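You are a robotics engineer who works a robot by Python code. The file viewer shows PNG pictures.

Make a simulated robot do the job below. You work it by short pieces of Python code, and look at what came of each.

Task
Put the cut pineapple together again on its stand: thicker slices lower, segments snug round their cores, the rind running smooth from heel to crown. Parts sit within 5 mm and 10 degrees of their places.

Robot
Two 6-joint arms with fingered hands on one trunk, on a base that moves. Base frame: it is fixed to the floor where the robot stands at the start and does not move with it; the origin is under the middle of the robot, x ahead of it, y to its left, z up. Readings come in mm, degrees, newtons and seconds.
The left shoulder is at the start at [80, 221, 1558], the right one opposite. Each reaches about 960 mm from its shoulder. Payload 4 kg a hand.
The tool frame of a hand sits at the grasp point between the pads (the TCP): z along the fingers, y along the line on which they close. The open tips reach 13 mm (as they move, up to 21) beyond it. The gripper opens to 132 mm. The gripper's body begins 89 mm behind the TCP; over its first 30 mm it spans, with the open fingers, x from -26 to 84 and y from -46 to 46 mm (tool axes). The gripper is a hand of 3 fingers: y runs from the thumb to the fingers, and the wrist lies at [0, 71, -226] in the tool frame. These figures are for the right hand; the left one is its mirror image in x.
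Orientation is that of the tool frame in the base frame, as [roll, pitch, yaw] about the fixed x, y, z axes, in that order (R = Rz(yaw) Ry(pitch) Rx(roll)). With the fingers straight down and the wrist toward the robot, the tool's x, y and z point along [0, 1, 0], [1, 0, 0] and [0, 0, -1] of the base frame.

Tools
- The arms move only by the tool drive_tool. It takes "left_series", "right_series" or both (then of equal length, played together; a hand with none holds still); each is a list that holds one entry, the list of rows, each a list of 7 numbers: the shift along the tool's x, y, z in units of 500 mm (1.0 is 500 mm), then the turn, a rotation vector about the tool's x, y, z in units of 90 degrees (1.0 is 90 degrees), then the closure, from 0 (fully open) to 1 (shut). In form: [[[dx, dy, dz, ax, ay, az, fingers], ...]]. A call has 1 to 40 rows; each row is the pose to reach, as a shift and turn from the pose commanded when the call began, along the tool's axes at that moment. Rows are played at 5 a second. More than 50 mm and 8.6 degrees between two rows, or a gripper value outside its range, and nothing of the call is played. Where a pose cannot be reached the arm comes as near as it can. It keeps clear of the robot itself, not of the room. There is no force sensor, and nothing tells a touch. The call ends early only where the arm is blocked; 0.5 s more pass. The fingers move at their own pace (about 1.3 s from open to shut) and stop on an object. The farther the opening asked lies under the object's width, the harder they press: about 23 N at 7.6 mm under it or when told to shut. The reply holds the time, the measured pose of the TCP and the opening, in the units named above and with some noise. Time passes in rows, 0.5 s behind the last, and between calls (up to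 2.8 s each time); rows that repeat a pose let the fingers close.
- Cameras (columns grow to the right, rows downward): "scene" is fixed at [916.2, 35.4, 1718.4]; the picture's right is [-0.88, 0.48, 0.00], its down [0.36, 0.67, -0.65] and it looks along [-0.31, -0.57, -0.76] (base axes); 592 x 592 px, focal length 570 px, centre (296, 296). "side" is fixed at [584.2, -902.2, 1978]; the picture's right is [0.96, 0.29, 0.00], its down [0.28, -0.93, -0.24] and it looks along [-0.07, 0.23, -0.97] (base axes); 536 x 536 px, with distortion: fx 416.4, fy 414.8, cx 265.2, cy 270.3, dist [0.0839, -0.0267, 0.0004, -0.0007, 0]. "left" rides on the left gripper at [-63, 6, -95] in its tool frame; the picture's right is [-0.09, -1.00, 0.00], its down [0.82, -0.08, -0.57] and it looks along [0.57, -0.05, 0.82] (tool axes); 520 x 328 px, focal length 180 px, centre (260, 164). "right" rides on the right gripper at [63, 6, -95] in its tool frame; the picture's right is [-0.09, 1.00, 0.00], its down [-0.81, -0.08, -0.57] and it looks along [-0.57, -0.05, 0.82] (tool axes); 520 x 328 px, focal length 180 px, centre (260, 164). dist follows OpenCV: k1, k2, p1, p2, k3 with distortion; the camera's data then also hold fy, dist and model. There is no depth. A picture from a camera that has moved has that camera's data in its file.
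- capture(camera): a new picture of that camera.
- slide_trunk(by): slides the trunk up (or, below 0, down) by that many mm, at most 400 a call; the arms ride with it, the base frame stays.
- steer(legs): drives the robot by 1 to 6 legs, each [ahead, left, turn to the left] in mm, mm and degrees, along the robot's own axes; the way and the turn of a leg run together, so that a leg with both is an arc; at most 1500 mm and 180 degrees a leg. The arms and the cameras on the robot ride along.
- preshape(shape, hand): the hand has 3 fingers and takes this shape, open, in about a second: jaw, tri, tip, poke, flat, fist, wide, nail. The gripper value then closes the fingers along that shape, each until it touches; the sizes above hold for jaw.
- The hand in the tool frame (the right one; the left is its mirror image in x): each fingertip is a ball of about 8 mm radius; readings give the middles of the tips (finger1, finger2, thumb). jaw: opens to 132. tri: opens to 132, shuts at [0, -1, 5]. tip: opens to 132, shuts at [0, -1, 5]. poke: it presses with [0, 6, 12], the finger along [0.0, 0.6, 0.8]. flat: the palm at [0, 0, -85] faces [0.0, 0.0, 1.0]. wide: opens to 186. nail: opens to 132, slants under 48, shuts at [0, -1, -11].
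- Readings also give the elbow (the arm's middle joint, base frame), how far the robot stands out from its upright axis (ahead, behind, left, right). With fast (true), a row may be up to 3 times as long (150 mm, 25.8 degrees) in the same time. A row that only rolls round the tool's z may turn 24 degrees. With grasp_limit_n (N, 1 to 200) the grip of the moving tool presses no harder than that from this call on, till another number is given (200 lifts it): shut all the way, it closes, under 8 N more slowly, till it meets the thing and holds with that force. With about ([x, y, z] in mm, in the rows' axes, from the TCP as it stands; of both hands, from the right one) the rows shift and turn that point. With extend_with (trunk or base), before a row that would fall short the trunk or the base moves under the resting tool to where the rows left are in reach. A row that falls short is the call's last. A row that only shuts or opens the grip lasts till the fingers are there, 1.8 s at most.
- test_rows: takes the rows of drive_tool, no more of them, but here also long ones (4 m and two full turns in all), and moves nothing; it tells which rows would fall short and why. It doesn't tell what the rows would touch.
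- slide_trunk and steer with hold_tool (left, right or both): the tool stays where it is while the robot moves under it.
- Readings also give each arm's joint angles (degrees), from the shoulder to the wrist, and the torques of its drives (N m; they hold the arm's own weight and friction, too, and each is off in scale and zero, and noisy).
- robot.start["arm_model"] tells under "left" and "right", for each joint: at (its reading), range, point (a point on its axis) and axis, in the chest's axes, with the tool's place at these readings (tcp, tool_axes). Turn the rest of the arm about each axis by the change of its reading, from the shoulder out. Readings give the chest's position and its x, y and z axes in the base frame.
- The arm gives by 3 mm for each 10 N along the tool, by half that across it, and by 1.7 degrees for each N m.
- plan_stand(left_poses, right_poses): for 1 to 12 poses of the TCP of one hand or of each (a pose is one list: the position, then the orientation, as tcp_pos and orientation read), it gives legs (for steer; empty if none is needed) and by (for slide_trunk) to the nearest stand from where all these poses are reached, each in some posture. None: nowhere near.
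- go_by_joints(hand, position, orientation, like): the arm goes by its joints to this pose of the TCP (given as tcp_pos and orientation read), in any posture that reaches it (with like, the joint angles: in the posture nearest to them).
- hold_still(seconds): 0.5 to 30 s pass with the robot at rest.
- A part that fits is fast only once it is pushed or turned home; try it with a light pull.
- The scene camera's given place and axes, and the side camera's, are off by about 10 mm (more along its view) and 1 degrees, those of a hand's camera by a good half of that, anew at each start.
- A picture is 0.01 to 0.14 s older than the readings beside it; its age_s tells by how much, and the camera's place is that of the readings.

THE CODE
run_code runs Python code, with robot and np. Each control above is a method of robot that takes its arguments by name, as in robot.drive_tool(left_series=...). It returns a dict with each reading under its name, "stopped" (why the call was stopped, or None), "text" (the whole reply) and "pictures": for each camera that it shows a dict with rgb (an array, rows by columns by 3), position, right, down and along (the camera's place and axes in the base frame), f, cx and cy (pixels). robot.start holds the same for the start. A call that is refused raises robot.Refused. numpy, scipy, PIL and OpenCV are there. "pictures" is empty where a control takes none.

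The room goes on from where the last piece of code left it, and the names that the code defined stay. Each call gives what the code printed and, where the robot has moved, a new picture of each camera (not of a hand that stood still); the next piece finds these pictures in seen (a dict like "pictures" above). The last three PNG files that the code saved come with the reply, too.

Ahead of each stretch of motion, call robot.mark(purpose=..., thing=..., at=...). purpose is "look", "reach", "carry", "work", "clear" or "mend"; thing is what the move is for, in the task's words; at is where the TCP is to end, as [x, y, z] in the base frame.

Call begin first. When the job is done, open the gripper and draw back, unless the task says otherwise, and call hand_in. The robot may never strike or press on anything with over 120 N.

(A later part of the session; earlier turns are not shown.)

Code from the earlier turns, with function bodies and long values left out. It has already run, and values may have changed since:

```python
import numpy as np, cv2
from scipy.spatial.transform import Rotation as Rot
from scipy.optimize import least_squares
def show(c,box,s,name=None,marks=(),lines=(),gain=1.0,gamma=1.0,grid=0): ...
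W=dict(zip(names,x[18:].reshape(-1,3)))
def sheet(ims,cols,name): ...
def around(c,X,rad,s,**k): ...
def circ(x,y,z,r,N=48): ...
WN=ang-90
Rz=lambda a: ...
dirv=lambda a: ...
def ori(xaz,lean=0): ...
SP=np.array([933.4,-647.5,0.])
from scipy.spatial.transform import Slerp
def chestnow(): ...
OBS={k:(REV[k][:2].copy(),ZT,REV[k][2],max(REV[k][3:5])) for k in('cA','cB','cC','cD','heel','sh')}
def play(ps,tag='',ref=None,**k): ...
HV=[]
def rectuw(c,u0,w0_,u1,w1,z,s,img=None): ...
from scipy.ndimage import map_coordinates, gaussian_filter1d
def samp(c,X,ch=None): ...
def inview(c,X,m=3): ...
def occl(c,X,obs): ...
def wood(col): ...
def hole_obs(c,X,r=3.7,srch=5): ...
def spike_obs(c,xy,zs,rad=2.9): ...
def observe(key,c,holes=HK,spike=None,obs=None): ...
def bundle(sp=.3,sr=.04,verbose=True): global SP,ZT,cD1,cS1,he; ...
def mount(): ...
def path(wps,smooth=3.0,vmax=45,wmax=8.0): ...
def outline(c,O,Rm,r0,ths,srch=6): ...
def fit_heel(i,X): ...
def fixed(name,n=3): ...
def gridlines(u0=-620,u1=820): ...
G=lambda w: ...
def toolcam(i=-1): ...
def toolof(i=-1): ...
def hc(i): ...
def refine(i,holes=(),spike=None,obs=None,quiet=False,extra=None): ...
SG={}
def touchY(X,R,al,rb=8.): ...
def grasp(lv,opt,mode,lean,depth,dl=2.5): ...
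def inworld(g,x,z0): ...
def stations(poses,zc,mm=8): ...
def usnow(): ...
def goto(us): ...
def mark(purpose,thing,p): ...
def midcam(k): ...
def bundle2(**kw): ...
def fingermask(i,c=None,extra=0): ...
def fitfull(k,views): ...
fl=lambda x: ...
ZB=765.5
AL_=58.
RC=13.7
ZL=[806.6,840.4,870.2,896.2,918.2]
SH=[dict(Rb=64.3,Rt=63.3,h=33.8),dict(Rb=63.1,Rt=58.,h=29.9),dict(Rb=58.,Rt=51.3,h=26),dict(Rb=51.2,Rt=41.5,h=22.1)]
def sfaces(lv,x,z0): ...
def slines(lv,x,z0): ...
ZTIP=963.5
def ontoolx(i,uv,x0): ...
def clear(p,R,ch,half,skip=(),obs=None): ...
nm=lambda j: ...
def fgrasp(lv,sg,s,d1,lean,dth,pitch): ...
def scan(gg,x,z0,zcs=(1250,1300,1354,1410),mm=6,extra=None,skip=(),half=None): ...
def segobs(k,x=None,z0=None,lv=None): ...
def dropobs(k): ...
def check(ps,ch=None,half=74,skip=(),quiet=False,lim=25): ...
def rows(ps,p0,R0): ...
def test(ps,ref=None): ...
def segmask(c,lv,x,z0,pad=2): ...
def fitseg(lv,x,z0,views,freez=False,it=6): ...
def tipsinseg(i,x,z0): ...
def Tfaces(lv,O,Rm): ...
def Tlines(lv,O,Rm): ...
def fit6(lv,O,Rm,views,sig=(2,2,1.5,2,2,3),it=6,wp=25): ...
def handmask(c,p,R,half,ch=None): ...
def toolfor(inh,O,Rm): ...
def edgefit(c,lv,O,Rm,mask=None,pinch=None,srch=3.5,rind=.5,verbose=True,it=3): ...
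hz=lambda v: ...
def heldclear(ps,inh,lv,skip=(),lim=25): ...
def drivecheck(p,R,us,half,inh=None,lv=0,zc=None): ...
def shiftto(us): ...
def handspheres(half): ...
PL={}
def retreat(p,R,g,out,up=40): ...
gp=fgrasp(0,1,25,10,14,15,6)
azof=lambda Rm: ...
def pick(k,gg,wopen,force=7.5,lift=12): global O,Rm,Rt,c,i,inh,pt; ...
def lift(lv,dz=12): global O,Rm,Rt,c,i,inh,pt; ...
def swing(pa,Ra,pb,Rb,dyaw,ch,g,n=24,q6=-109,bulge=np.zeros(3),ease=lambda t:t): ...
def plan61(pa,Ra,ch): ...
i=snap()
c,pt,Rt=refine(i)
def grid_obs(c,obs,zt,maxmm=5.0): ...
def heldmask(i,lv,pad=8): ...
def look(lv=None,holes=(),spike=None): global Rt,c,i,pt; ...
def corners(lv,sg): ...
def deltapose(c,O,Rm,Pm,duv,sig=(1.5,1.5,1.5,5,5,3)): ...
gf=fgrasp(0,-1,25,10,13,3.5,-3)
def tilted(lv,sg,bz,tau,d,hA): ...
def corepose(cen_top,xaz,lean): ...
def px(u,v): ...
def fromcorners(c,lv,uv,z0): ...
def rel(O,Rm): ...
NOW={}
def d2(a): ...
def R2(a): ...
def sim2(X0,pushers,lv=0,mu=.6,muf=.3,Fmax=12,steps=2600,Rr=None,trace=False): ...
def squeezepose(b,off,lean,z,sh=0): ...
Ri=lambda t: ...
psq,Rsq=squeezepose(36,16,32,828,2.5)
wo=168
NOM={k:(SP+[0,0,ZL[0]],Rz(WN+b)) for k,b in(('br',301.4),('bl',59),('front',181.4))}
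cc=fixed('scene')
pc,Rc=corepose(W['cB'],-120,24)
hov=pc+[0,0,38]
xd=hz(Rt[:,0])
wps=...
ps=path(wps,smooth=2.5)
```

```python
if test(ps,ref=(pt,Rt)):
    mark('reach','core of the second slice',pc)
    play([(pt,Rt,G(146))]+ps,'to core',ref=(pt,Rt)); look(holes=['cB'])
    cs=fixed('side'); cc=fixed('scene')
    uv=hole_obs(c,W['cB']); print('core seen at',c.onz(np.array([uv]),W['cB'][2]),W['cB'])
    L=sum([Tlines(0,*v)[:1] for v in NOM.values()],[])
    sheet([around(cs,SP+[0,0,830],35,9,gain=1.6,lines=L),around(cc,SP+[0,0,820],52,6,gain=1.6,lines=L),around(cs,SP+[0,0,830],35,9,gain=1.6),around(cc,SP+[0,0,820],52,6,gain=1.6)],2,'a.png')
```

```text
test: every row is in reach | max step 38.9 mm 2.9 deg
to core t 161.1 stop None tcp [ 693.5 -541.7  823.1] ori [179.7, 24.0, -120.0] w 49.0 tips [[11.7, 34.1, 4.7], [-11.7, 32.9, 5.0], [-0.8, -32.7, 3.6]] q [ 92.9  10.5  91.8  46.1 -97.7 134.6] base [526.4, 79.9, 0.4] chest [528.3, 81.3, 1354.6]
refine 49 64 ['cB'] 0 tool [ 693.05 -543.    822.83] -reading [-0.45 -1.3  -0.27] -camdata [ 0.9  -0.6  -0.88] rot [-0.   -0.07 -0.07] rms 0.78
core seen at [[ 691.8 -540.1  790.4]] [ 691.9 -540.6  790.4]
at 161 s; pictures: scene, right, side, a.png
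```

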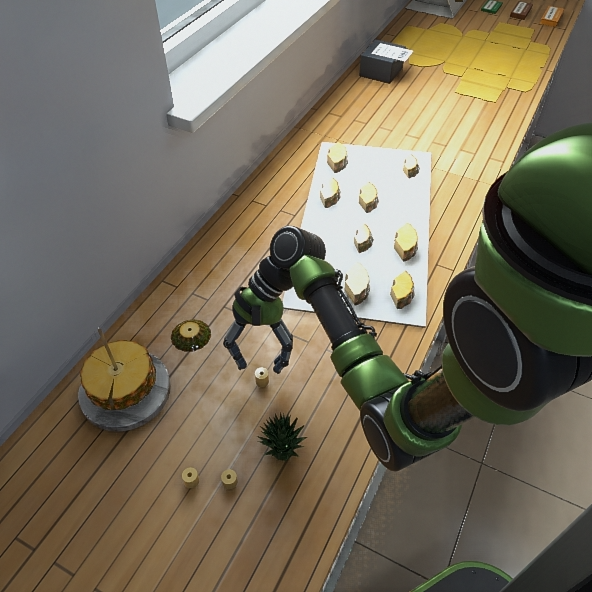

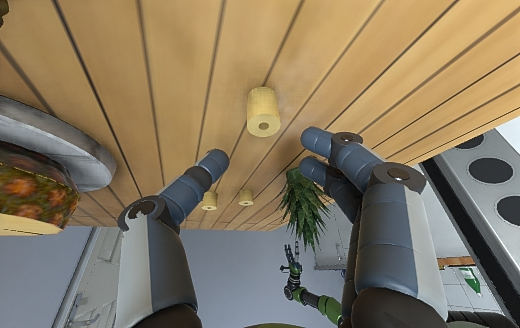

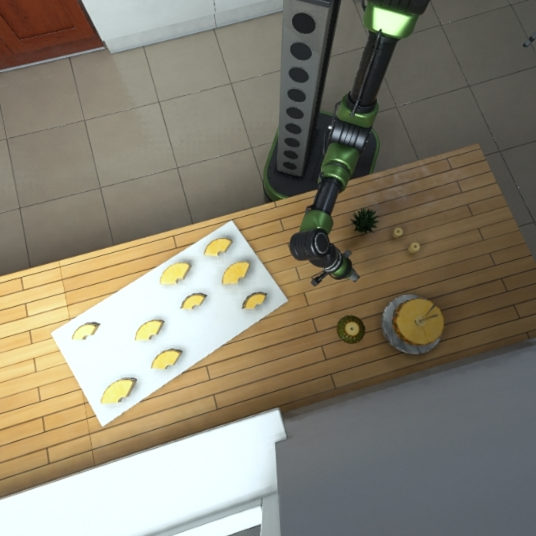

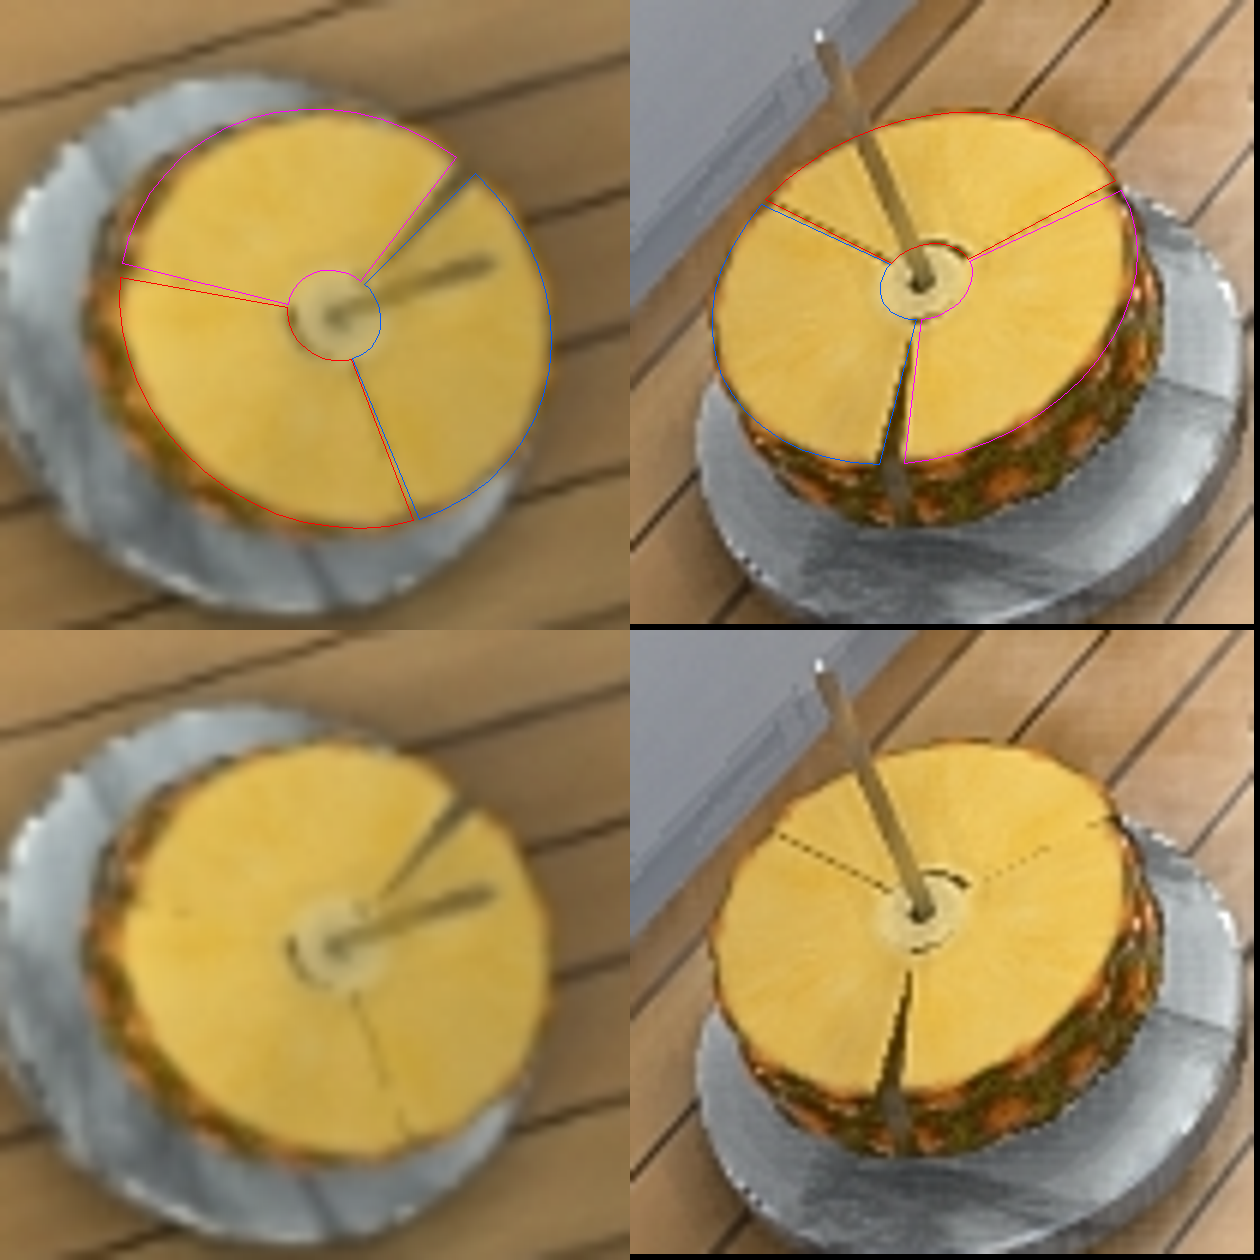

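```python
PL[0,1]=NOM['bl']; PL[0,2]=NOM['front']
Wc=np.array([691.85,-540.35,W['cB'][2]]); pc,Rc=corepose(Wc,-120,24)
ps=path([(pt,Rt,G(46)),(pc+[0,0,15],Rc,G(46),16),(pc,Rc,G(46),8)],smooth=2)
play(ps+[(pc,Rc,G(46)),(pc,Rc,1),(pc,Rc,1)],'grip',ref=(pt,Rt),grasp_limit_n=6); look(); print('off',pt-pc)
uv=hole_obs(c,Wc); Hc=c.onz(np.array([uv]),Wc[2])[0]; print(Hc,Wc, 'tips',pt+HV[i]['tips']@Rt.T-Hc)
show(c,(190,90,340,220),6,lines=[circ(Hc[:2],Hc[2],13.1) if 0 else np.array([Hc+dirv(a)*13.1 for a in range(0,361,10)]),np.array([Hc+dirv(a)*13.1-[0,0,29.7] for a in range(0,361,10)])],marks=[Hc]+list(pt+HV[i]['tips']@Rt.T)).save('a.png')
```

```text
grip t 164.4 stop None tcp [ 692.4 -540.4  783.8] ori [179.8, 23.9, -120.2] w 18.4 tips [[11.3, 18.0, 5.1], [-11.7, 14.8, 5.2], [0.5, -17.9, 4.0]] q [ 93.1  10.   86.2  45.6 -93.4 130.1] base [526.4, 79.9, 0.4] chest [528.3, 81.4, 1354.6]
refine 50 55 [] 0 tool [ 692.53 -541.14  784.96] -reading [ 0.13 -0.74  1.16] -camdata [ 0.9  -0.5   0.02] rot [-0.04 -0.05 -0.08] rms 0.84
off [0.3 1.5 0.5]
[ 691.2 -537.9  790.4] [ 691.9 -540.4  790.4] tips [[-18.4  -1.3 -14.6]
 [ -5.1  15.3  -5.4]
 [ 17.4 -11.2  -9.3]]
at 164 s; pictures: scene, right, side, a.png
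```

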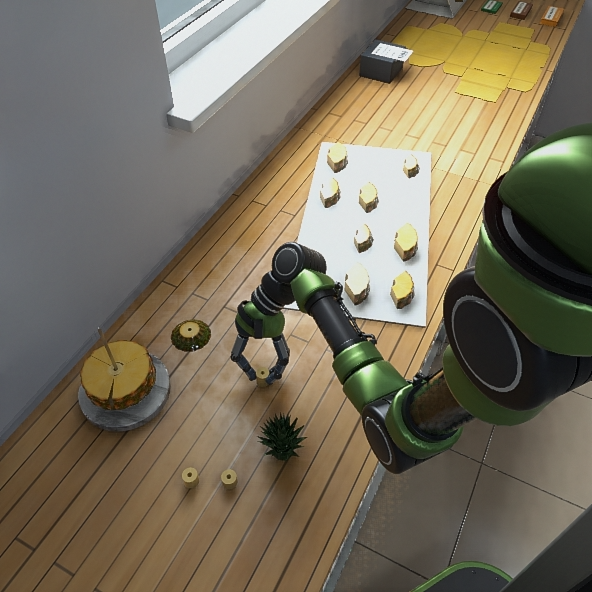

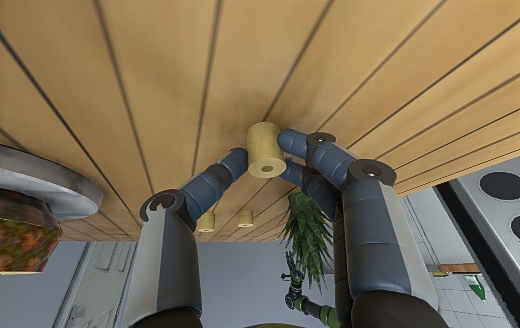

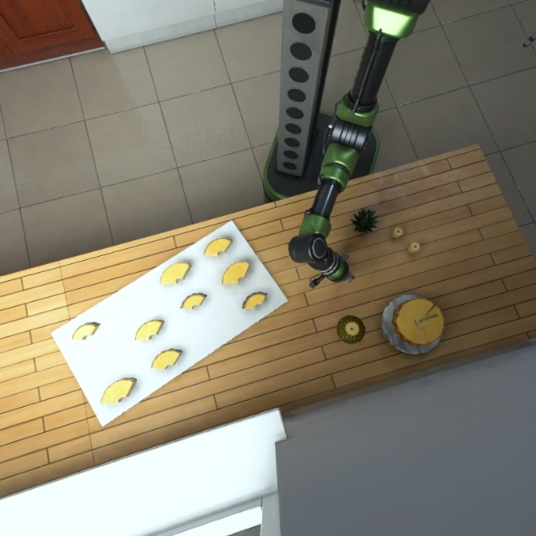

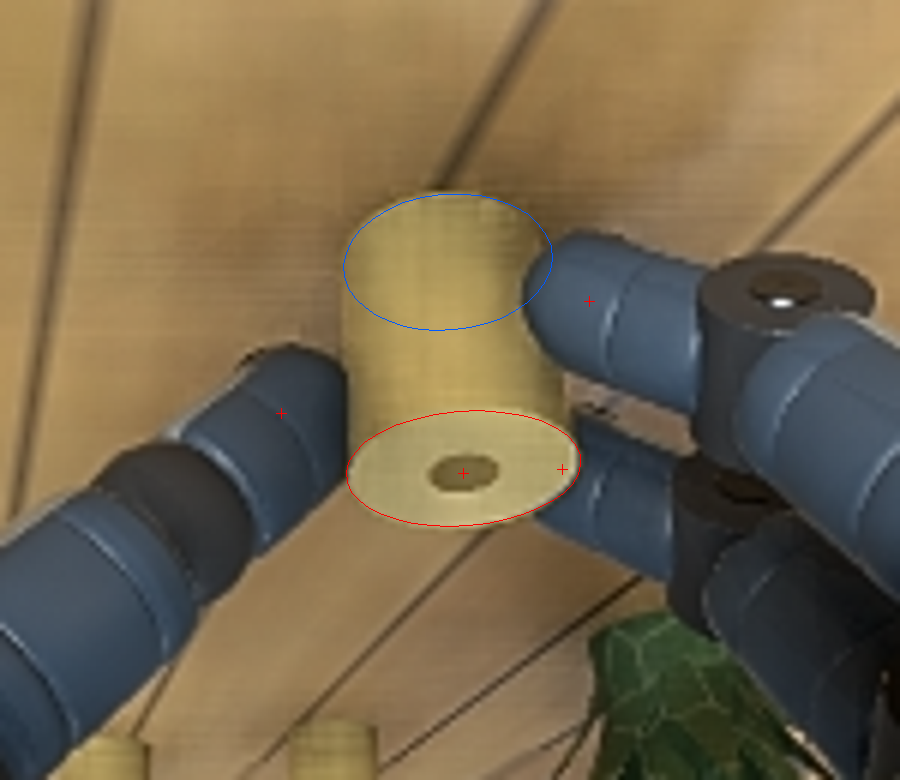

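```python
hcore=29.7; inc=Rt.T@(Hc-pt); inax=Rt.T@np.array([0,0,1.]); dropobs('cB'); Rc=Rt.copy()
def coreat(zb,R): return SP*[1,1,0]+[0,0,zb+hcore]-R@inc
ph=coreat(ZTIP+6,Rc); pe=coreat(ZL[1],Rc)
mark('carry','core of the second slice',pe)
dv=hz(ph-pt)
ps=path([(pt,Rt,1),(pt+[0,0,30],Rt,1,15),(ph-dv*75+[0,0,14],Rc,1,40),(ph+[0,0,12],Rc,1,25),(ph,Rc,1,8)],smooth=3); check(ps,half=18,lim=30)
if test(ps,ref=(pt,Rt)):
    play(ps,'carry',ref=(pt,Rt)); look(spike=np.arange(860,955,6.)); print('off',pt-ph)
    T=pt+Rt@inc; ax=Rt@inax; B=T-ax*hcore; print('bottom',B-SP,'axis',ax)
    ring=lambda X,r:np.array([X+dirv(a)*r for a in range(0,361,10)])
    cs=fixed('side'); cc=fixed('scene'); L=[ring(T,13.1),ring(B,13.1),np.array([SP+[0,0,900],SP+[0,0,ZTIP]])]
    sheet([show(c,(190,30,340,220),4,lines=L,marks=[T,B]),around(cs,SP+[0,0,975],25,14,gain=1.6,lines=L),around(cc,SP+[0,0,975],35,10,gain=1.6,lines=L)],3,'a.png')
```

```text
n 17 margins [ 15.  76.  53. 118.  16.  11.] minJ4 74 step 4.0 qend [ 68.  40.  74.  40. -90. 160.] {'table': '10 finger r0', 'spike': '18 finger r16'}
 test: every row is in reach | max step 37.8 mm 0.0 deg
carry t 168.5 stop None tcp [ 932.9 -649.1  992.6] ori [179.8, 24.1, -120.1] w 18.0 tips [[11.3, 18.0, 5.1], [-11.7, 14.8, 5.2], [0.5, -17.9, 4.0]] q [ 68.8  39.7  75.3  40.1 -90.8 159.9] base [526.4, 79.9, 0.4] chest [529.3, 81.1, 1355.2]
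refine 51 72 [] 16 tool [ 932.77 -649.9   992.27] -reading [-0.13 -0.8  -0.33] -camdata [0.43 0.12 0.72] rot [ 0.13 -0.06 -0.04] rms 0.42
off [-0.2 -0.6 -1.5]
bottom [ -0.2  -0.6 968. ] axis [ 0. -0.  1.]
at 168 s; pictures: scene, right, side
```

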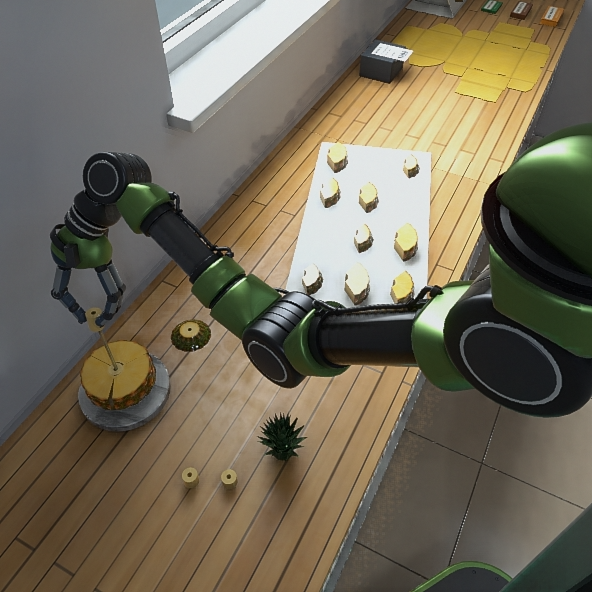

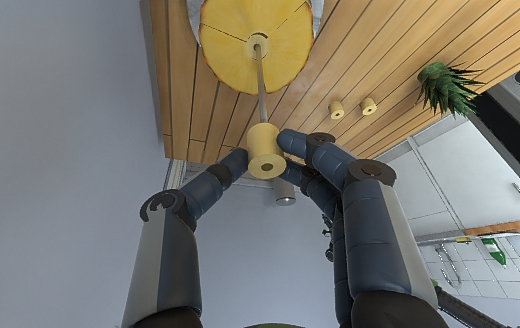

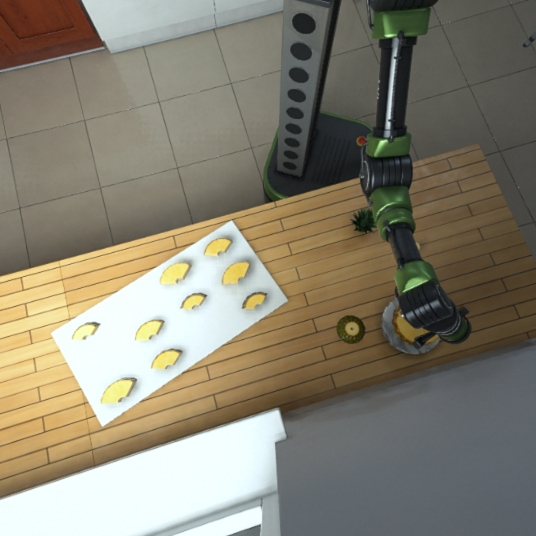

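```python
uv=hole_obs(c,T); print('hole moved px',uv-c.proj(T))
h1=hole_obs(c,SP+[0,0,ZL[1]])
show(c,(200,20,330,200),5,lines=L+[ring(SP+[0,0,ZL[1]],13.1)],marks=[T,B]).save('a.png')
sheet([around(cs,SP+[0,0,975],20,12,gain=1.6,lines=L),around(cc,SP+[0,0,975],24,10,gain=1.6,lines=L)],2,'b.png')
```

```text
hole moved px [-0.1 -1.6]
at 168 s; pictures: a.png, b.png
```

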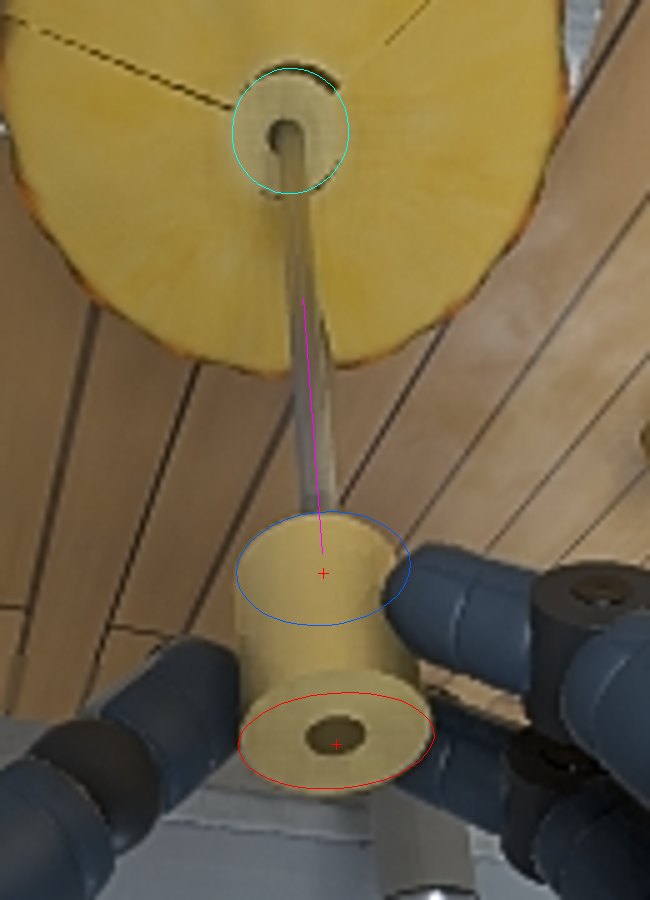

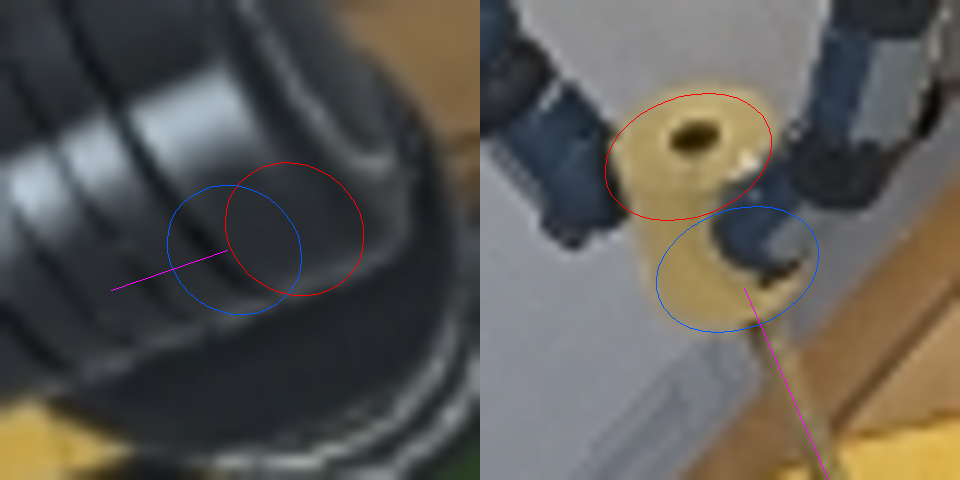

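```python
def cylpts(c,T,ax,h,r=13.1,rh=3.8):
    e1=c.pos-T; e1-=ax*(e1@ax); D=np.linalg.norm(e1); e1/=D; e2=np.cross(ax,e1); rad=lambda a:np.cos(np.radians(a))[:,None]*e1+np.sin(np.radians(a))[:,None]*e2
    a0=np.degrees(np.arccos(min(r/D,1))); out=[]
    a=np.arange(0,360,12.); out.append((T+rad(a)*r,np.cross(ax,rad(a)))); a=np.arange(0,360,30.); out.append((T+rad(a)*rh,np.cross(ax,rad(a))))
    a=np.linspace(-a0+8,a0-8,13); out.append((T-ax*h+rad(a)*r,np.cross(ax,rad(a))))
    for sg in(1,-1): t=np.linspace(.1,.9,8)[:,None]; out.append((T-ax*h*t+rad(np.array([sg*a0]))*r,np.tile(ax,(8,1))))
    return np.concatenate([o[0] for o in out]),np.concatenate([o[1] for o in out]),np.concatenate([[k]*len(o[0]) for k,o in enumerate(out)])
def pxedges(c,X,Tn,srch):
    uv=c.proj(X); t=c.proj(X+Tn*.1)-uv; t/=np.linalg.norm(t,axis=1,keepdims=True); n=np.c_[-t[:,1],t[:,0]]; ts=np.arange(-srch,srch+.01,.125)
    g=(uv[:,None,None]+ts[None,:,None,None]*n[:,None,None]+np.array([-.8,0,.8])[None,None,:,None]*t[:,None,None]-.5).astype(np.float32)
    I=cv2.remap(c.img.astype(np.float32),g[...,0].reshape(len(X),-1),g[...,1].reshape(len(X),-1),cv2.INTER_CUBIC).reshape(len(X),len(ts),3,3).mean(2)
    gr=np.linalg.norm(gaussian_filter1d(I,4,axis=1,order=1),axis=2)*np.exp(-.5*(ts/srch)**2); j=gr.argmax(1); pk=gr.max(1)
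    wt=np.maximum(gr-.6*pk[:,None],0)*(abs(np.arange(len(ts))[None]-j[:,None])<10); d=(wt*ts).sum(1)/np.maximum(wt.sum(1),1e-9)
    return uv+n*d[:,None],n,(pk>.25)&(j>1)&(j<len(ts)-2)
def corefit(c,T,ax,h,mask=None,T0=None,srchs=(4,3,2,1.5,1.5),verbose=True):
    T0=T.copy() if T0 is None else T0
    for sr in srchs:
        X,Tn,K=cylpts(c,T,ax,h); e,n,ok=pxedges(c,X,Tn,sr)
        if mask is not None: uv=c.proj(X).astype(int); ok&=~(mask[uv[:,1],uv[:,0]]&(K>1))
        def mod(y): a=Rot.from_rotvec(np.radians(y[3:])).apply(ax); return T+y[:3],a
        def f(y):
            T1,a=mod(y); X1=(X-T)@Rot.from_rotvec(np.radians(y[3:])).as_matrix().T+T1
            return np.r_[ok*((c.proj(X1)-e)*n).sum(1)/.3,(T1-T0)/2.5,y[3:]/20]
        so=least_squares(f,np.zeros(6),loss='soft_l1'); T,ax=mod(so.x)
    if verbose: print(' corefit top',T,'axis deg',np.degrees(ax[:2]),'n',[int((ok&(K==k)).sum()) for k in range(5)],'rms px %.2f'%(np.sqrt(np.mean(so.fun[:len(X)][ok]**2))*.3))
    return T,ax
def cyllines(T,ax,h,r=13.1):
    e1=np.cross(ax,[0,1,0.]); e1/=np.linalg.norm(e1); e2=np.cross(ax,e1); a=np.radians(np.arange(0,361,10))[:,None]; u=np.cos(a)*e1+np.sin(a)*e2
    return [T+u*r,T-ax*h+u*r,T+u*3.8]
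fmk=fingermask(i)
c50,p50,R50=HV[50]['ref']; corefit(c50,Hc,np.array([0,0,1.]),hcore,mask=fingermask(50)); print(Hc)
xd=hz(Rt[:,0])
for t_ in(5,10):
    a0=Rot.from_rotvec(np.cross([0,0,1.],xd)*np.radians(t_)).apply([0,0,1.]); T1,ax1=corefit(c,T+xd*1.5,a0,hcore,mask=fmk); B1=T1-ax1*hcore; print('  bottom',B1-SP,'tilt toward cam %.1f'%np.degrees(ax1@xd),'bottom x',(B1-SP)@xd)
L=cyllines(T1,ax1,hcore)+[np.array([SP+[0,0,900],SP+[0,0,ZTIP]])]
sheet([show(c,(230,100,305,190),7,lines=L),around(cc,SP+[0,0,975],24,12,gain=1.6,lines=L)],2,'b.png')
```

```text
 corefit top [ 689.5 -540.7  792.1] axis deg [-2.3 -1.1] n [30, 12, 12, 3, 0] rms px 0.13
[ 691.2 -537.9  790.4]
 corefit top [ 928.4 -651.7  999.6] axis deg [-6.9 -7.7] n [30, 12, 12, 3, 0] rms px 0.17
  bottom [  0.3  -1.7 970.4] tilt toward cam 10.1 bottom x 1.282217672270371
 corefit top [ 928.4 -651.8  999.6] axis deg [-6.9 -7.7] n [30, 12, 12, 3, 0] rms px 0.17
  bottom [  0.3  -1.7 970.4] tilt toward cam 10.1 bottom x 1.2895829692821101
at 168 s; pictures: b.png
```

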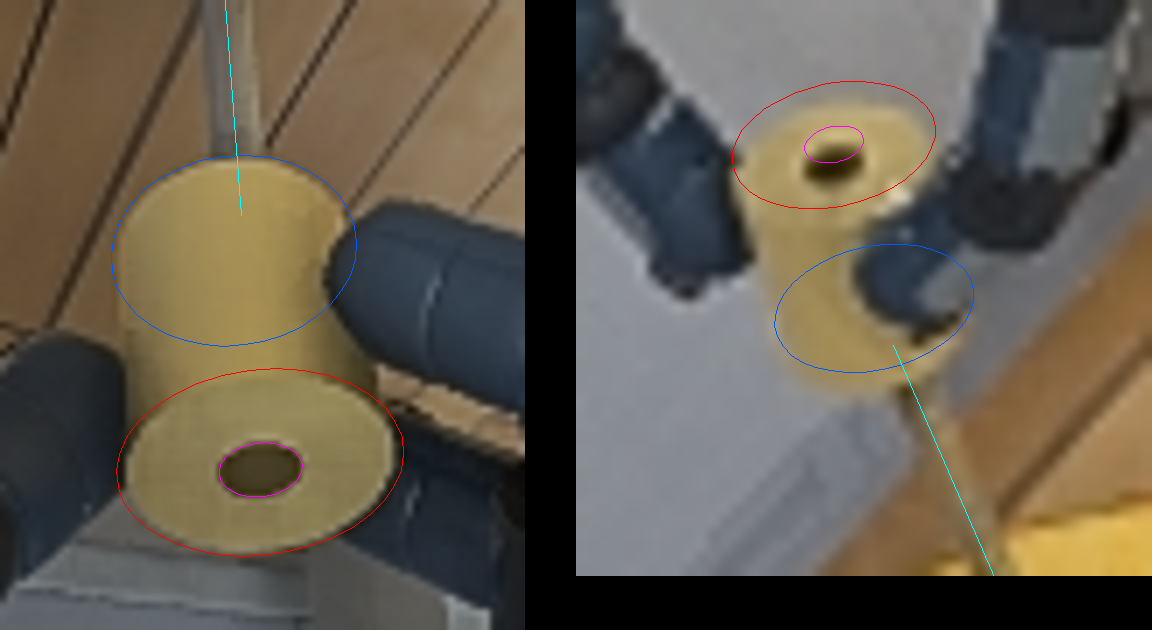

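```python
Tf0,af0=corefit(c50,Hc,np.array([0,0,1.]),hcore,mask=fingermask(50),verbose=False)
biasT=R50.T@(Hc-Tf0); biasA=R50.T@(np.array([0,0,1.])-af0)
def corenow(a0=None):
    T1,ax1=corefit(c,pt+Rt@(inc-biasT),Rt@(inax-biasA)/np.linalg.norm(inax-biasA),hcore,mask=fingermask(i),verbose=False); T1=T1+Rt@biasT; ax1=ax1+Rt@biasA; ax1/=np.linalg.norm(ax1)
    print(' core top',T1-SP,'bottom',T1-ax1*hcore-SP,'axis deg',np.degrees(ax1[:2]),'moved in hand',Rt.T@(T1-pt)-inc); return Rt.T@(T1-pt),Rt.T@ax1
inax=Rt.T@np.array([-.08,-.115,.99]); inc,inax=corenow()
def upright(R,f=1.):
    a=R@inax; v=np.cross(a,[0,0,1.]); return Rot.from_rotvec(v/np.linalg.norm(v)*np.arcsin(np.linalg.norm(v))*f).as_matrix()@R
def botat(zb,R): return SP*[1,1,0]+[0,0,zb]-R@(inc-inax*hcore)
R1=upright(Rt,.9); print(Rot.from_matrix(R1).as_euler('xyz',degrees=True))
ps=path([(pt,Rt,1),(botat(ZTIP+3,R1),R1,1,3),(botat(ZTIP-17,R1),R1,1,3.5)],smooth=1.5,wmax=3)
play(ps,'thread',ref=(pt,Rt)); look(spike=np.arange(860,935,6.)); print('off',pt-ps[-1][0]); inc,inax=corenow()
T=pt+Rt@inc; L=cyllines(T,Rt@inax,hcore)+[np.array([SP+[0,0,900],SP+[0,0,ZTIP]])]; cc=fixed('scene')
sheet([show(c,(230,100,305,190),7,lines=L),around(cc,SP+[0,0,965],24,12,gain=1.6,lines=L)],2,'b.png')
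```

```text
core top [ -1.7  -3.  998. ] bottom [  0.8   0.4 968.6] axis deg [-4.7 -6.6] moved in hand [ 2.4  0.1 -1.5]
[ 179.1   16.6 -120.4]
thread t 170.8 stop None tcp [ 933.7 -646.7  969.5] ori [179.2, 16.8, -120.5] w 16.4 tips [[12.8, 17.0, 4.8], [-12.5, 14.7, 5.0], [-0.6, -18.1, 4.1]] q [ 66.5  36.5  79.1  33.6 -88.5 157.6] base [526.4, 79.9, 0.4] chest [529.3, 81.2, 1355.2]
refine 52 60 [] 13 tool [ 933.2  -647.34  970.72] -reading [-0.5  -0.64  1.22] -camdata [ 0.54  0.43 -1.14] rot [ 0.   -0.01 -0.11] rms 1.58
off [-0.6  0.5  0.4]
 core top [  0.2  -0.1 976. ] bottom [ -0.2   1.  946.3] axis deg [ 0.9 -2.1] moved in hand [-0.2 -1.   0.6]
at 171 s; pictures: scene, right, side, b.png
```

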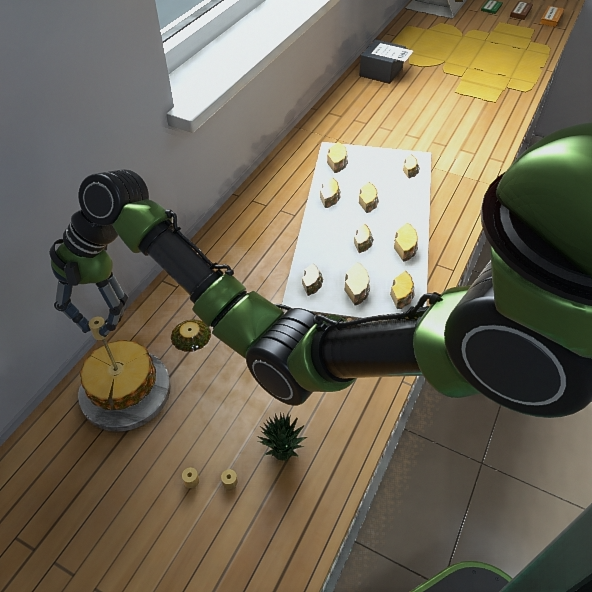

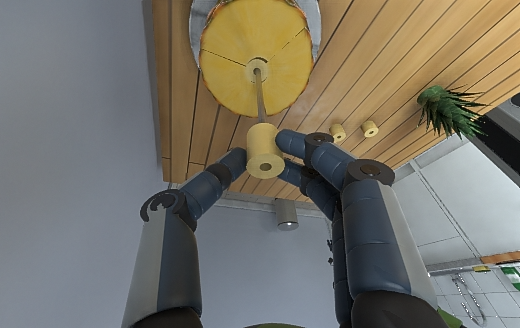

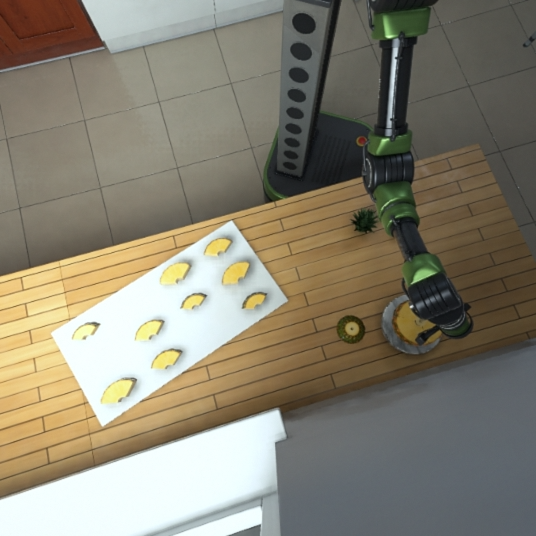

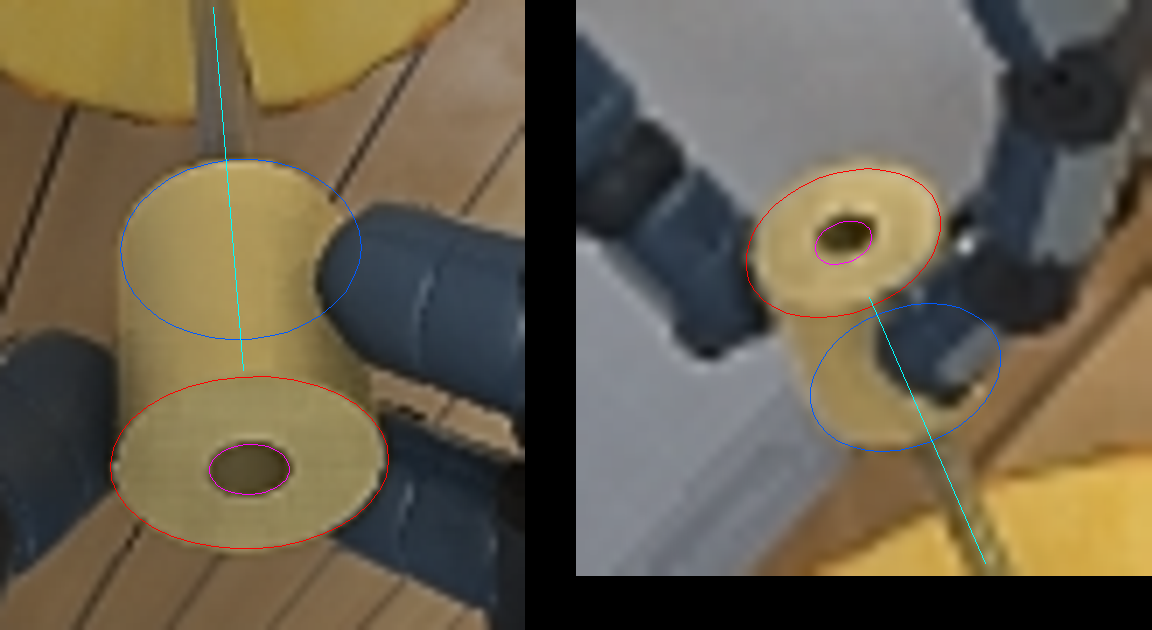

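```python
gp_=inc-inax*9   # grip point on the core's axis
def gripat(zb,R): return SP*[1,1,0]+[0,0,zb+hcore-9]-R@gp_
R2_=ori(-120.3,22); R1=Rt
sl_=Slerp([0,1],Rot.from_matrix([R1,R2_]))
ps=path([(pt,Rt,1),(gripat(ZTIP-45,Ri(.1)),Ri(.1),1,12),(gripat(ZL[1]+22,Ri(.9)),Ri(.9),1,16),(gripat(ZL[1]+8,R2_),R2_,1,9),(gripat(ZL[1]+.6,R2_),R2_,1,4)],smooth=2); check(ps,half=18)
play(ps,'slide',ref=(pt,Rt)); look(spike=np.arange(880,935,5.)); print('off',pt-ps[-1][0])
T=pt+Rt@inc; print(T-SP); L=cyllines(SP+[0,0,ZL[1]+hcore],np.array([0,0,1.]),hcore); cc=fixed('scene')
sheet([show(c,(230,100,305,190),7,lines=L),around(cc,SP+[0,0,860],24,12,gain=1.6,lines=L)],2,'b.png')
```

```text
n 12 margins [ 39.  87.  60. 124.  28.  15.] minJ4 62 step 3.0 qend [ 68.  35.  62.  40. -76. 148.] {'spike': '8 finger r9', 'heel': '8 finger r11'}
slide t 173.4 stop None tcp [ 932.3 -646.9  865.8] ori [179.8, 21.6, -120.2] w 17.3 tips [[12.8, 17.0, 4.8], [-12.5, 14.7, 5.0], [-0.1, -16.8, 3.5]] q [ 68.   34.7  63.2  39.2 -76.5 148.2] base [526.4, 80.0, 0.4] chest [529.4, 81.4, 1355.2]
refine 53 32 [] 11 tool [ 933.27 -647.64  866.19] -reading [ 0.97 -0.74  0.39] -camdata [1.32 0.19 1.23] rot [ 0.09  0.1  -0.1 ] rms 2.04
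off [0.4 0.2 0.8]
[  0.   -0.7 871.5]
at 173 s; pictures: scene, right, side, b.png
```

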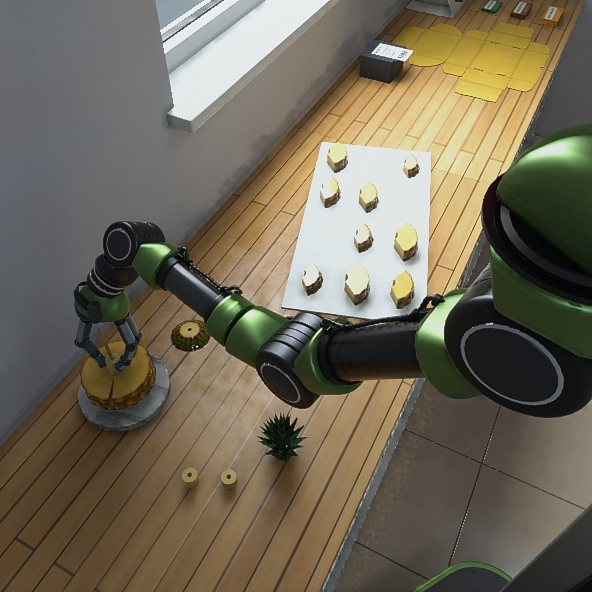

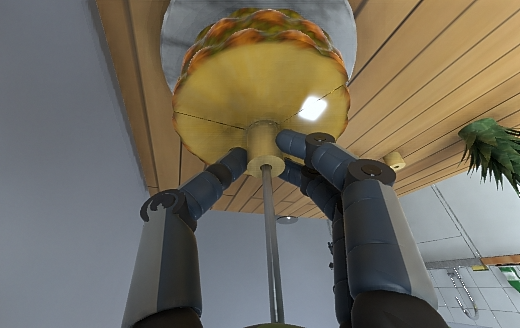

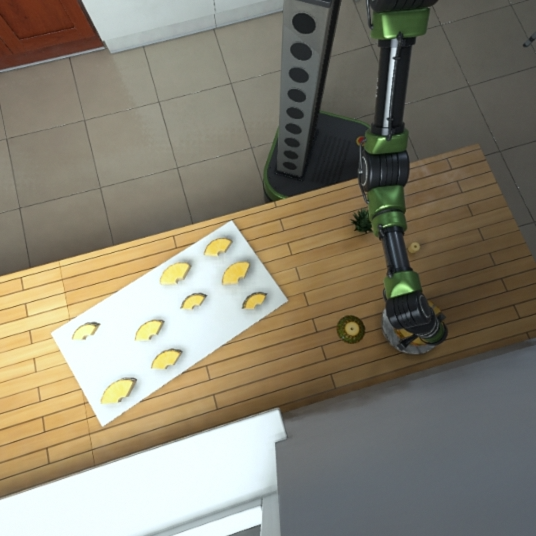

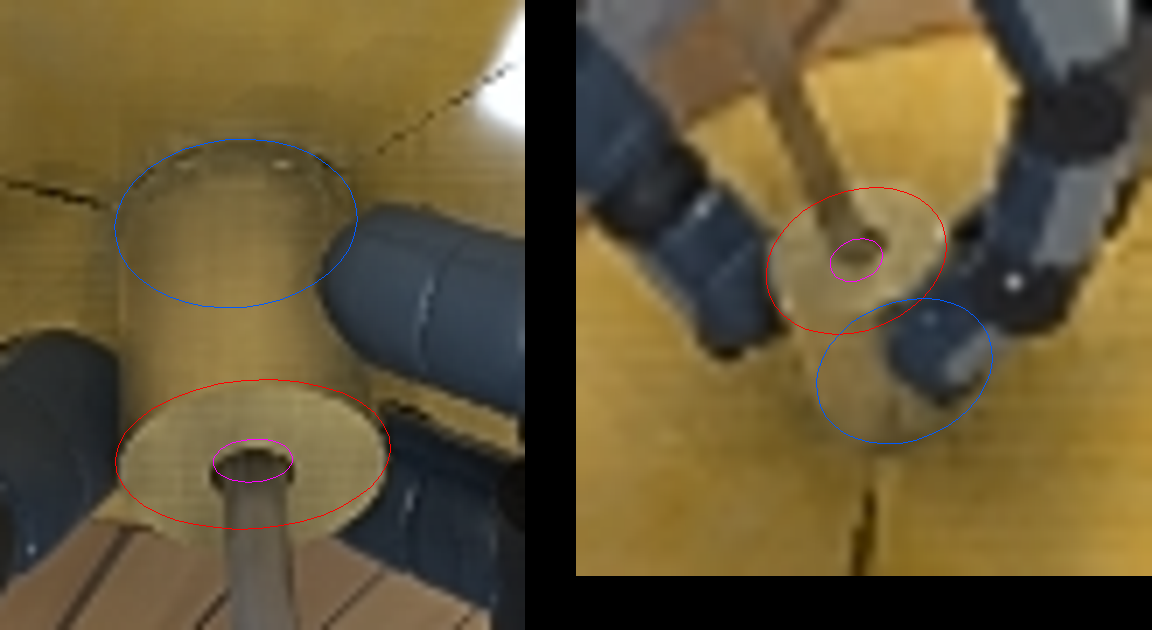

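```python
from scipy.optimize import linprog
def segcom(lv):
    s_=SH[lv]; z=np.linspace(0,1,21); R=s_['Rb']+(s_['Rt']-s_['Rb'])*z; al=np.radians(AL_); A=al*(R**2-RC**2); M=2/3*(R**3-RC**3)*np.sin(al)
    return np.array([M.sum()/A.sum(),0,(A*z).sum()/A.sum()*s_['h']]),A.mean()*s_['h']*1e-6*9.81
def needmu(Ps,Ns,yd,com,Wt,F=7.5,acc=(0,0,0)):
    "least friction for contacts Ps (finger, finger, thumb) with inward normals Ns; thumb pushes F along yd"
    def feas(mu):
        cols=[];own=[]
        for j,(P,N) in enumerate(zip(Ps,Ns)):
            a=np.cross(N,[0.1,0.2,1]); a/=np.linalg.norm(a); b=np.cross(N,a)
            for t in np.arange(0,6.28,np.pi/10): f=N+mu*(np.cos(t)*a+np.sin(t)*b); cols.append(np.r_[f,np.cross(P-com,f)/30]); own.append(j)
        A=np.array(cols).T; own=np.array(own); fy=yd@A[:3]; e=np.r_[np.array([0,0,Wt])+np.array(acc)*Wt,0,0,0]
        r=linprog(np.zeros(A.shape[1]),A_eq=np.r_[A,[fy*(own==2)]],b_eq=np.r_[e,F],A_ub=[-fy*(own==0),-fy*(own==1)],b_ub=[F*.62]*2,method='highs'); return r.status==0
    lo,hi=0,1.5
    for _ in range(8):
        m=(lo+hi)/2
        if feas(m): hi=m
        else: lo=m
    return hi
def gmu(lv,sg,g,F=7.5):
    s_=SH[lv]; sl=np.arctan((s_['Rb']-s_['Rt'])/s_['h']); Ns=[-(hz(t)*np.cos(sl)+[0,0,np.sin(sl)]) for t in g[3][:2]]+[dirv(sg*(AL_-90))]
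    Ps=[t+7*n for t,n in zip(g[3],Ns)]; com,Wt=segcom(lv)
    return needmu(Ps,Ns,g[1][:,1],com,Wt,F),[round(s_['h']-p[2],1) for p in Ps]
print([ (segcom(l)[0].round(1),round(segcom(l)[1],2)) for l in range(4)])
print('L0',gmu(0,-1,fgrasp(0,-1,25,10,13,15,6)),gmu(0,-1,gf),gmu(0,1,gp) if len(gp)==4 else 0)
for lv in(1,2,3):
    res=[]
    for s in(16,19,22,25):
        for d1 in(0,6,12,18):
            for dth in(3.5,8,12):
                for pitch in(-3,0,4,8,12,16):
                    g=fgrasp(lv,-1,s,d1,0,dth,pitch); m,dep=gmu(lv,-1,g)
                    if min(dep[:2])>=2.8: res.append((m,s,d1,dth,pitch,dep))
    res.sort()
    for s in(16,19,22,25):
        for dth in(3.5,8,12): print(lv,[r for r in res if r[1]==s and r[3]==dth][:1])
```

```text
[(array([37. ,  0. , 16.8]), np.float64(1.3)), (array([35.3,  0. , 14.5]), np.float64(1.03)), (array([32.1,  0. , 12.4]), np.float64(0.72)), (array([27.9,  0. , 10.1]), np.float64(0.43))]
L0 (0.427734375, [np.float64(4.7), np.float64(11.1), np.float64(15.0)]) (0.48046875, [np.float64(4.9), np.float64(9.8), np.float64(3.5)]) (0.43359375, [np.float64(11.3), np.float64(4.5), np.float64(15.0)])
1 [(0.3984375, 16, 0, 3.5, 0, [np.float64(4.7), np.float64(4.7), np.float64(3.5)])]
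1 [(0.333984375, 16, 6, 8, 4, [np.float64(4.1), np.float64(4.5), np.float64(8.0)])]
1 [(0.29296875, 16, 6, 12, 8, [np.float64(2.9), np.float64(3.8), np.float64(12.0)])]
1 [(0.439453125, 19, 0, 3.5, 0, [np.float64(4.7), np.float64(4.7), np.float64(3.5)])]
1 [(0.380859375, 19, 0, 8, 4, [np.float64(4.0), np.float64(4.5), np.float64(8.0)])]
1 [(0.345703125, 19, 6, 12, 8, [np.float64(3.0), np.float64(4.1), np.float64(12.0)])]
1 [(0.4921875, 22, 0, 3.5, 0, [np.float64(4.7), np.float64(4.7), np.float64(3.5)])]
1 [(0.43359375, 22, 0, 8, 4, [np.float64(4.0), np.float64(4.6), np.float64(8.0)])]
1 [(0.3984375, 22, 0, 12, 8, [np.float64(2.8), np.float64(4.0), np.float64(12.0)])]
1 [(0.55078125, 25, 0, 3.5, 0, [np.float64(4.7), np.float64(4.7), np.float64(3.5)])]
1 [(0.4921875, 25, 0, 8, 4, [np.float64(4.0), np.float64(4.7), np.float64(8.0)])]
1 [(0.46875, 25, 0, 12, 8, [np.float64(2.9), np.float64(4.2), np.float64(12.0)])]
2 [(0.48046875, 16, 0, 3.5, 0, [np.float64(5.2), np.float64(5.2), np.float64(3.5)])]
2 [(0.41015625, 16, 0, 8, 4, [np.float64(5.0), np.float64(5.4), np.float64(8.0)])]
2 [(0.3515625, 16, 0, 12, 8, [np.float64(4.1), np.float64(5.1), np.float64(12.0)])]
2 [(0.533203125, 19, 0, 3.5, 0, [np.float64(5.2), np.float64(5.2), np.float64(3.5)])]
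2 [(0.462890625, 19, 0, 8, 4, [np.float64(5.0), np.float64(5.5), np.float64(8.0)])]
2 [(0.41015625, 19, 0, 12, 8, [np.float64(4.2), np.float64(5.3), np.float64(12.0)])]
2 [(0.591796875, 22, 0, 3.5, 0, [np.float64(5.2), np.float64(5.2), np.float64(3.5)])]
2 [(0.521484375, 22, 0, 8, 4, [np.float64(5.0), np.float64(5.7), np.float64(8.0)])]
2 [(0.474609375, 22, 0, 12, 8, [np.float64(4.2), np.float64(5.5), np.float64(12.0)])]
2 [(0.662109375, 25, 0, 3.5, 0, [np.float64(5.2), np.float64(5.2), np.float64(3.5)])]
2 [(0.591796875, 25, 0, 8, 4, [np.float64(5.0), np.float64(5.8), np.float64(8.0)])]
2 [(0.544921875, 25, 0, 12, 8, [np.float64(4.3), np.float64(5.8), np.float64(12.0)])]
3 [(0.708984375, 16, 0, 3.5, 0, [np.float64(6.3), np.float64(6.3), np.float64(3.5)])]
3 [(0.521484375, 16, 18, 8, 8, [np.float64(3.4), np.float64(4.6), np.float64(8.0)])]
3 [(0.4453125, 16, 18, 12, 12, [np.float64(3.5), np.float64(5.3), np.float64(12.0)])]
3 [(0.767578125, 19, 0, 3.5, 0, [np.float64(6.3), np.float64(6.3), np.float64(3.5)])]
3 [(0.580078125, 19, 18, 8, 8, [np.float64(3.5), np.float64(5.0), np.float64(8.0)])]
3 [(0.50390625, 19, 18, 12, 12, [np.float64(3.8), np.float64(5.9), np.float64(12.0)])]
3 [(0.755859375, 22, 18, 3.5, 4, [np.float64(2.8), np.float64(3.7), np.float64(3.5)])]
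3 [(0.65625, 22, 18, 8, 8, [np.float64(3.7), np.float64(5.4), np.float64(8.0)])]
3 [(0.568359375, 22, 18, 12, 12, [np.float64(4.1), np.float64(6.5), np.float64(12.0)])]
3 [(0.84375, 25, 18, 3.5, 4, [np.float64(2.9), np.float64(4.0), np.float64(3.5)])]
3 [(0.732421875, 25, 18, 8, 8, [np.float64(4.0), np.float64(5.9), np.float64(8.0)])]
3 [(0.64453125, 25, 18, 12, 12, [np.float64(4.4), np.float64(7.2), np.float64(12.0)])]
at 173 s; pictures: none, as the robot has not moved
```

```python
OBS['core']=(SP[:2].copy(),ZL[1],ZL[2],13.2)
def slot(b): return np.r_[SP[:2],WN+b]
for nm_,g,sg,b in(('br',fgrasp(1,-1,23.5,4,9,14,7),-1,300),('br',fgrasp(1,-1,23.5,10,9,14,7),-1,300),('bl',fgrasp(1,1,23.5,4,10,14,7),1,60),('fr',fgrasp(1,-1,19,0,10,3.5,-1),-1,180)):
    print(nm_,gmu(1,sg,g),'w %.1f'%g[2]); print('  place',scan(g,slot(b),ZL[1]+(14 if nm_=='fr' else 0),zcs=(1355,1385,1415,1450),extra=np.array([0,0,25])))
    for k in({'br':(3,11),'bl':(1,),'fr':(3,11)}[nm_]): print('  pick',k,scan(g,SG[k],ZB,zcs=(1355,1385,1415,1450)))
```

```text
br (0.439453125, [np.float64(4.4), np.float64(9.2), np.float64(14.0)]) w 52.5
  place 1355 L 125..150(8@125) wall 51 spike 12 | 1385 L 175..200(9@175) wall 53 spike 12 | 1415 L 250..300(8@250) wall 56 spike 12
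  pick 3 1355 R -700..-625(12@-700) wall 415 spike 625 | 1355 L -325..0(37@-200) wall 415 spike 625 | 1385 R -700..-600(14@-700) wall 415 spike 625 | 1385 L -325..0(39@-175) wall 415 spike 625 | 1415 R -700..-575(16@-700) wall 415 spike 625 | 1415 L -325..0(39@-175) wall 415 spike 625 | 1450 R -700..-550(18@-700) wall 415 spike 625 | 1450 L -325..0(39@-175) wall 415 spike 625
  pick 11 1355 L -700..-50(38@-450) wall 132 spike 764 | 1385 L -700..-75(42@-425) wall 132 spike 764 | 1415 L -700..-100(46@-400) wall 132 spike 764 | 1450 L -700..-150(42@-425) wall 132 spike 764
br (0.4453125, [np.float64(4.7), np.float64(9.6), np.float64(14.0)]) w 49.8
  place 1355 L 100..175(11@125) wall 60 spike 12 | 1385 L 150..225(12@150) wall 61 spike 12 | 1415 L 200..300(11@225) wall 64 spike 12
  pick 3 1355 R -700..-525(18@-700) wall 420 spike 624 | 1355 L -275..0(37@-175) wall 420 spike 624 | 1385 R -700..-500(20@-700) wall 420 spike 624 | 1385 L -275..0(39@-150) wall 420 spike 624 | 1415 R -700..-500(23@-700) wall 420 spike 624 | 1415 L -275..0(39@-150) wall 420 spike 624 | 1450 R -700..-475(23@-675) wall 420 spike 624 | 1450 L -275..0(39@-150) wall 420 spike 624
  pick 11 1355 L -675..-25(38@-375) wall 137 spike 762 | 1385 L -675..-50(42@-350) wall 137 spike 762 | 1415 L -675..-75(43@-375) wall 137 spike 762 | 1450 L -675..-125(42@-375) wall 137 spike 762
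bl (0.43359375, [np.float64(9.4), np.float64(4.2), np.float64(14.0)]) w 52.5
  place 1355 R 675..700(9@700) wall 53 spike 14 | 1385 R 625..675(9@650) wall 55 spike 14 | 1415 R 550..600(8@575) wall 58 spike 14
  pick 1 1355 R -625..-100(36@-575) wall 349 spike 507 | 1355 L 75..175(13@125) wall 349 spike 507 | 1385 R -600..-100(39@-550) wall 349 spike 507 | 1385 L 75..175(14@125) wall 349 spike 507 | 1415 R -600..-100(42@-300) wall 349 spike 507 | 1415 L 50..175(14@125) wall 349 spike 507 | 1450 R -550..-100(47@-325) wall 349 spike 507 | 1450 L 50..175(16@100) wall 349 spike 507
fr (0.462890625, [np.float64(3.9), np.float64(7.9), np.float64(3.5)]) w 55.3
  place 1355 L 225..800(36@525) wall 114 spike 12 | 1385 L 225..800(37@525) wall 114 spike 12 | 1415 L 225..800(38@500) wall 114 spike 12 | 1450 L 225..800(40@500) wall 114 spike 12
  pick 3 1355 R -700..-650(10@-700) wall 421 spike 634 | 1355 L -375..-50(36@-200) wall 421 spike 634 | 1385 R -700..-625(12@-700) wall 421 spike 634 | 1385 L -375..-50(36@-200) wall 421 spike 634 | 1415 R -700..-600(14@-700) wall 421 spike 634 | 1415 L -375..-50(36@-200) wall 421 spike 634 | 1450 R -700..-575(17@-700) wall 421 spike 634 | 1450 L -375..-50(36@-275) wall 421 spike 634
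  pick 11 1355 L -700..-50(43@-475) wall 138 spike 780 | 1385 L -700..-75(46@-450) wall 138 spike 780 | 1415 L -700..-100(49@-450) wall 138 spike 780 | 1450 L -700..-150(46@-450) wall 138 spike 780
at 173 s; pictures: none, as the robot has not moved
```

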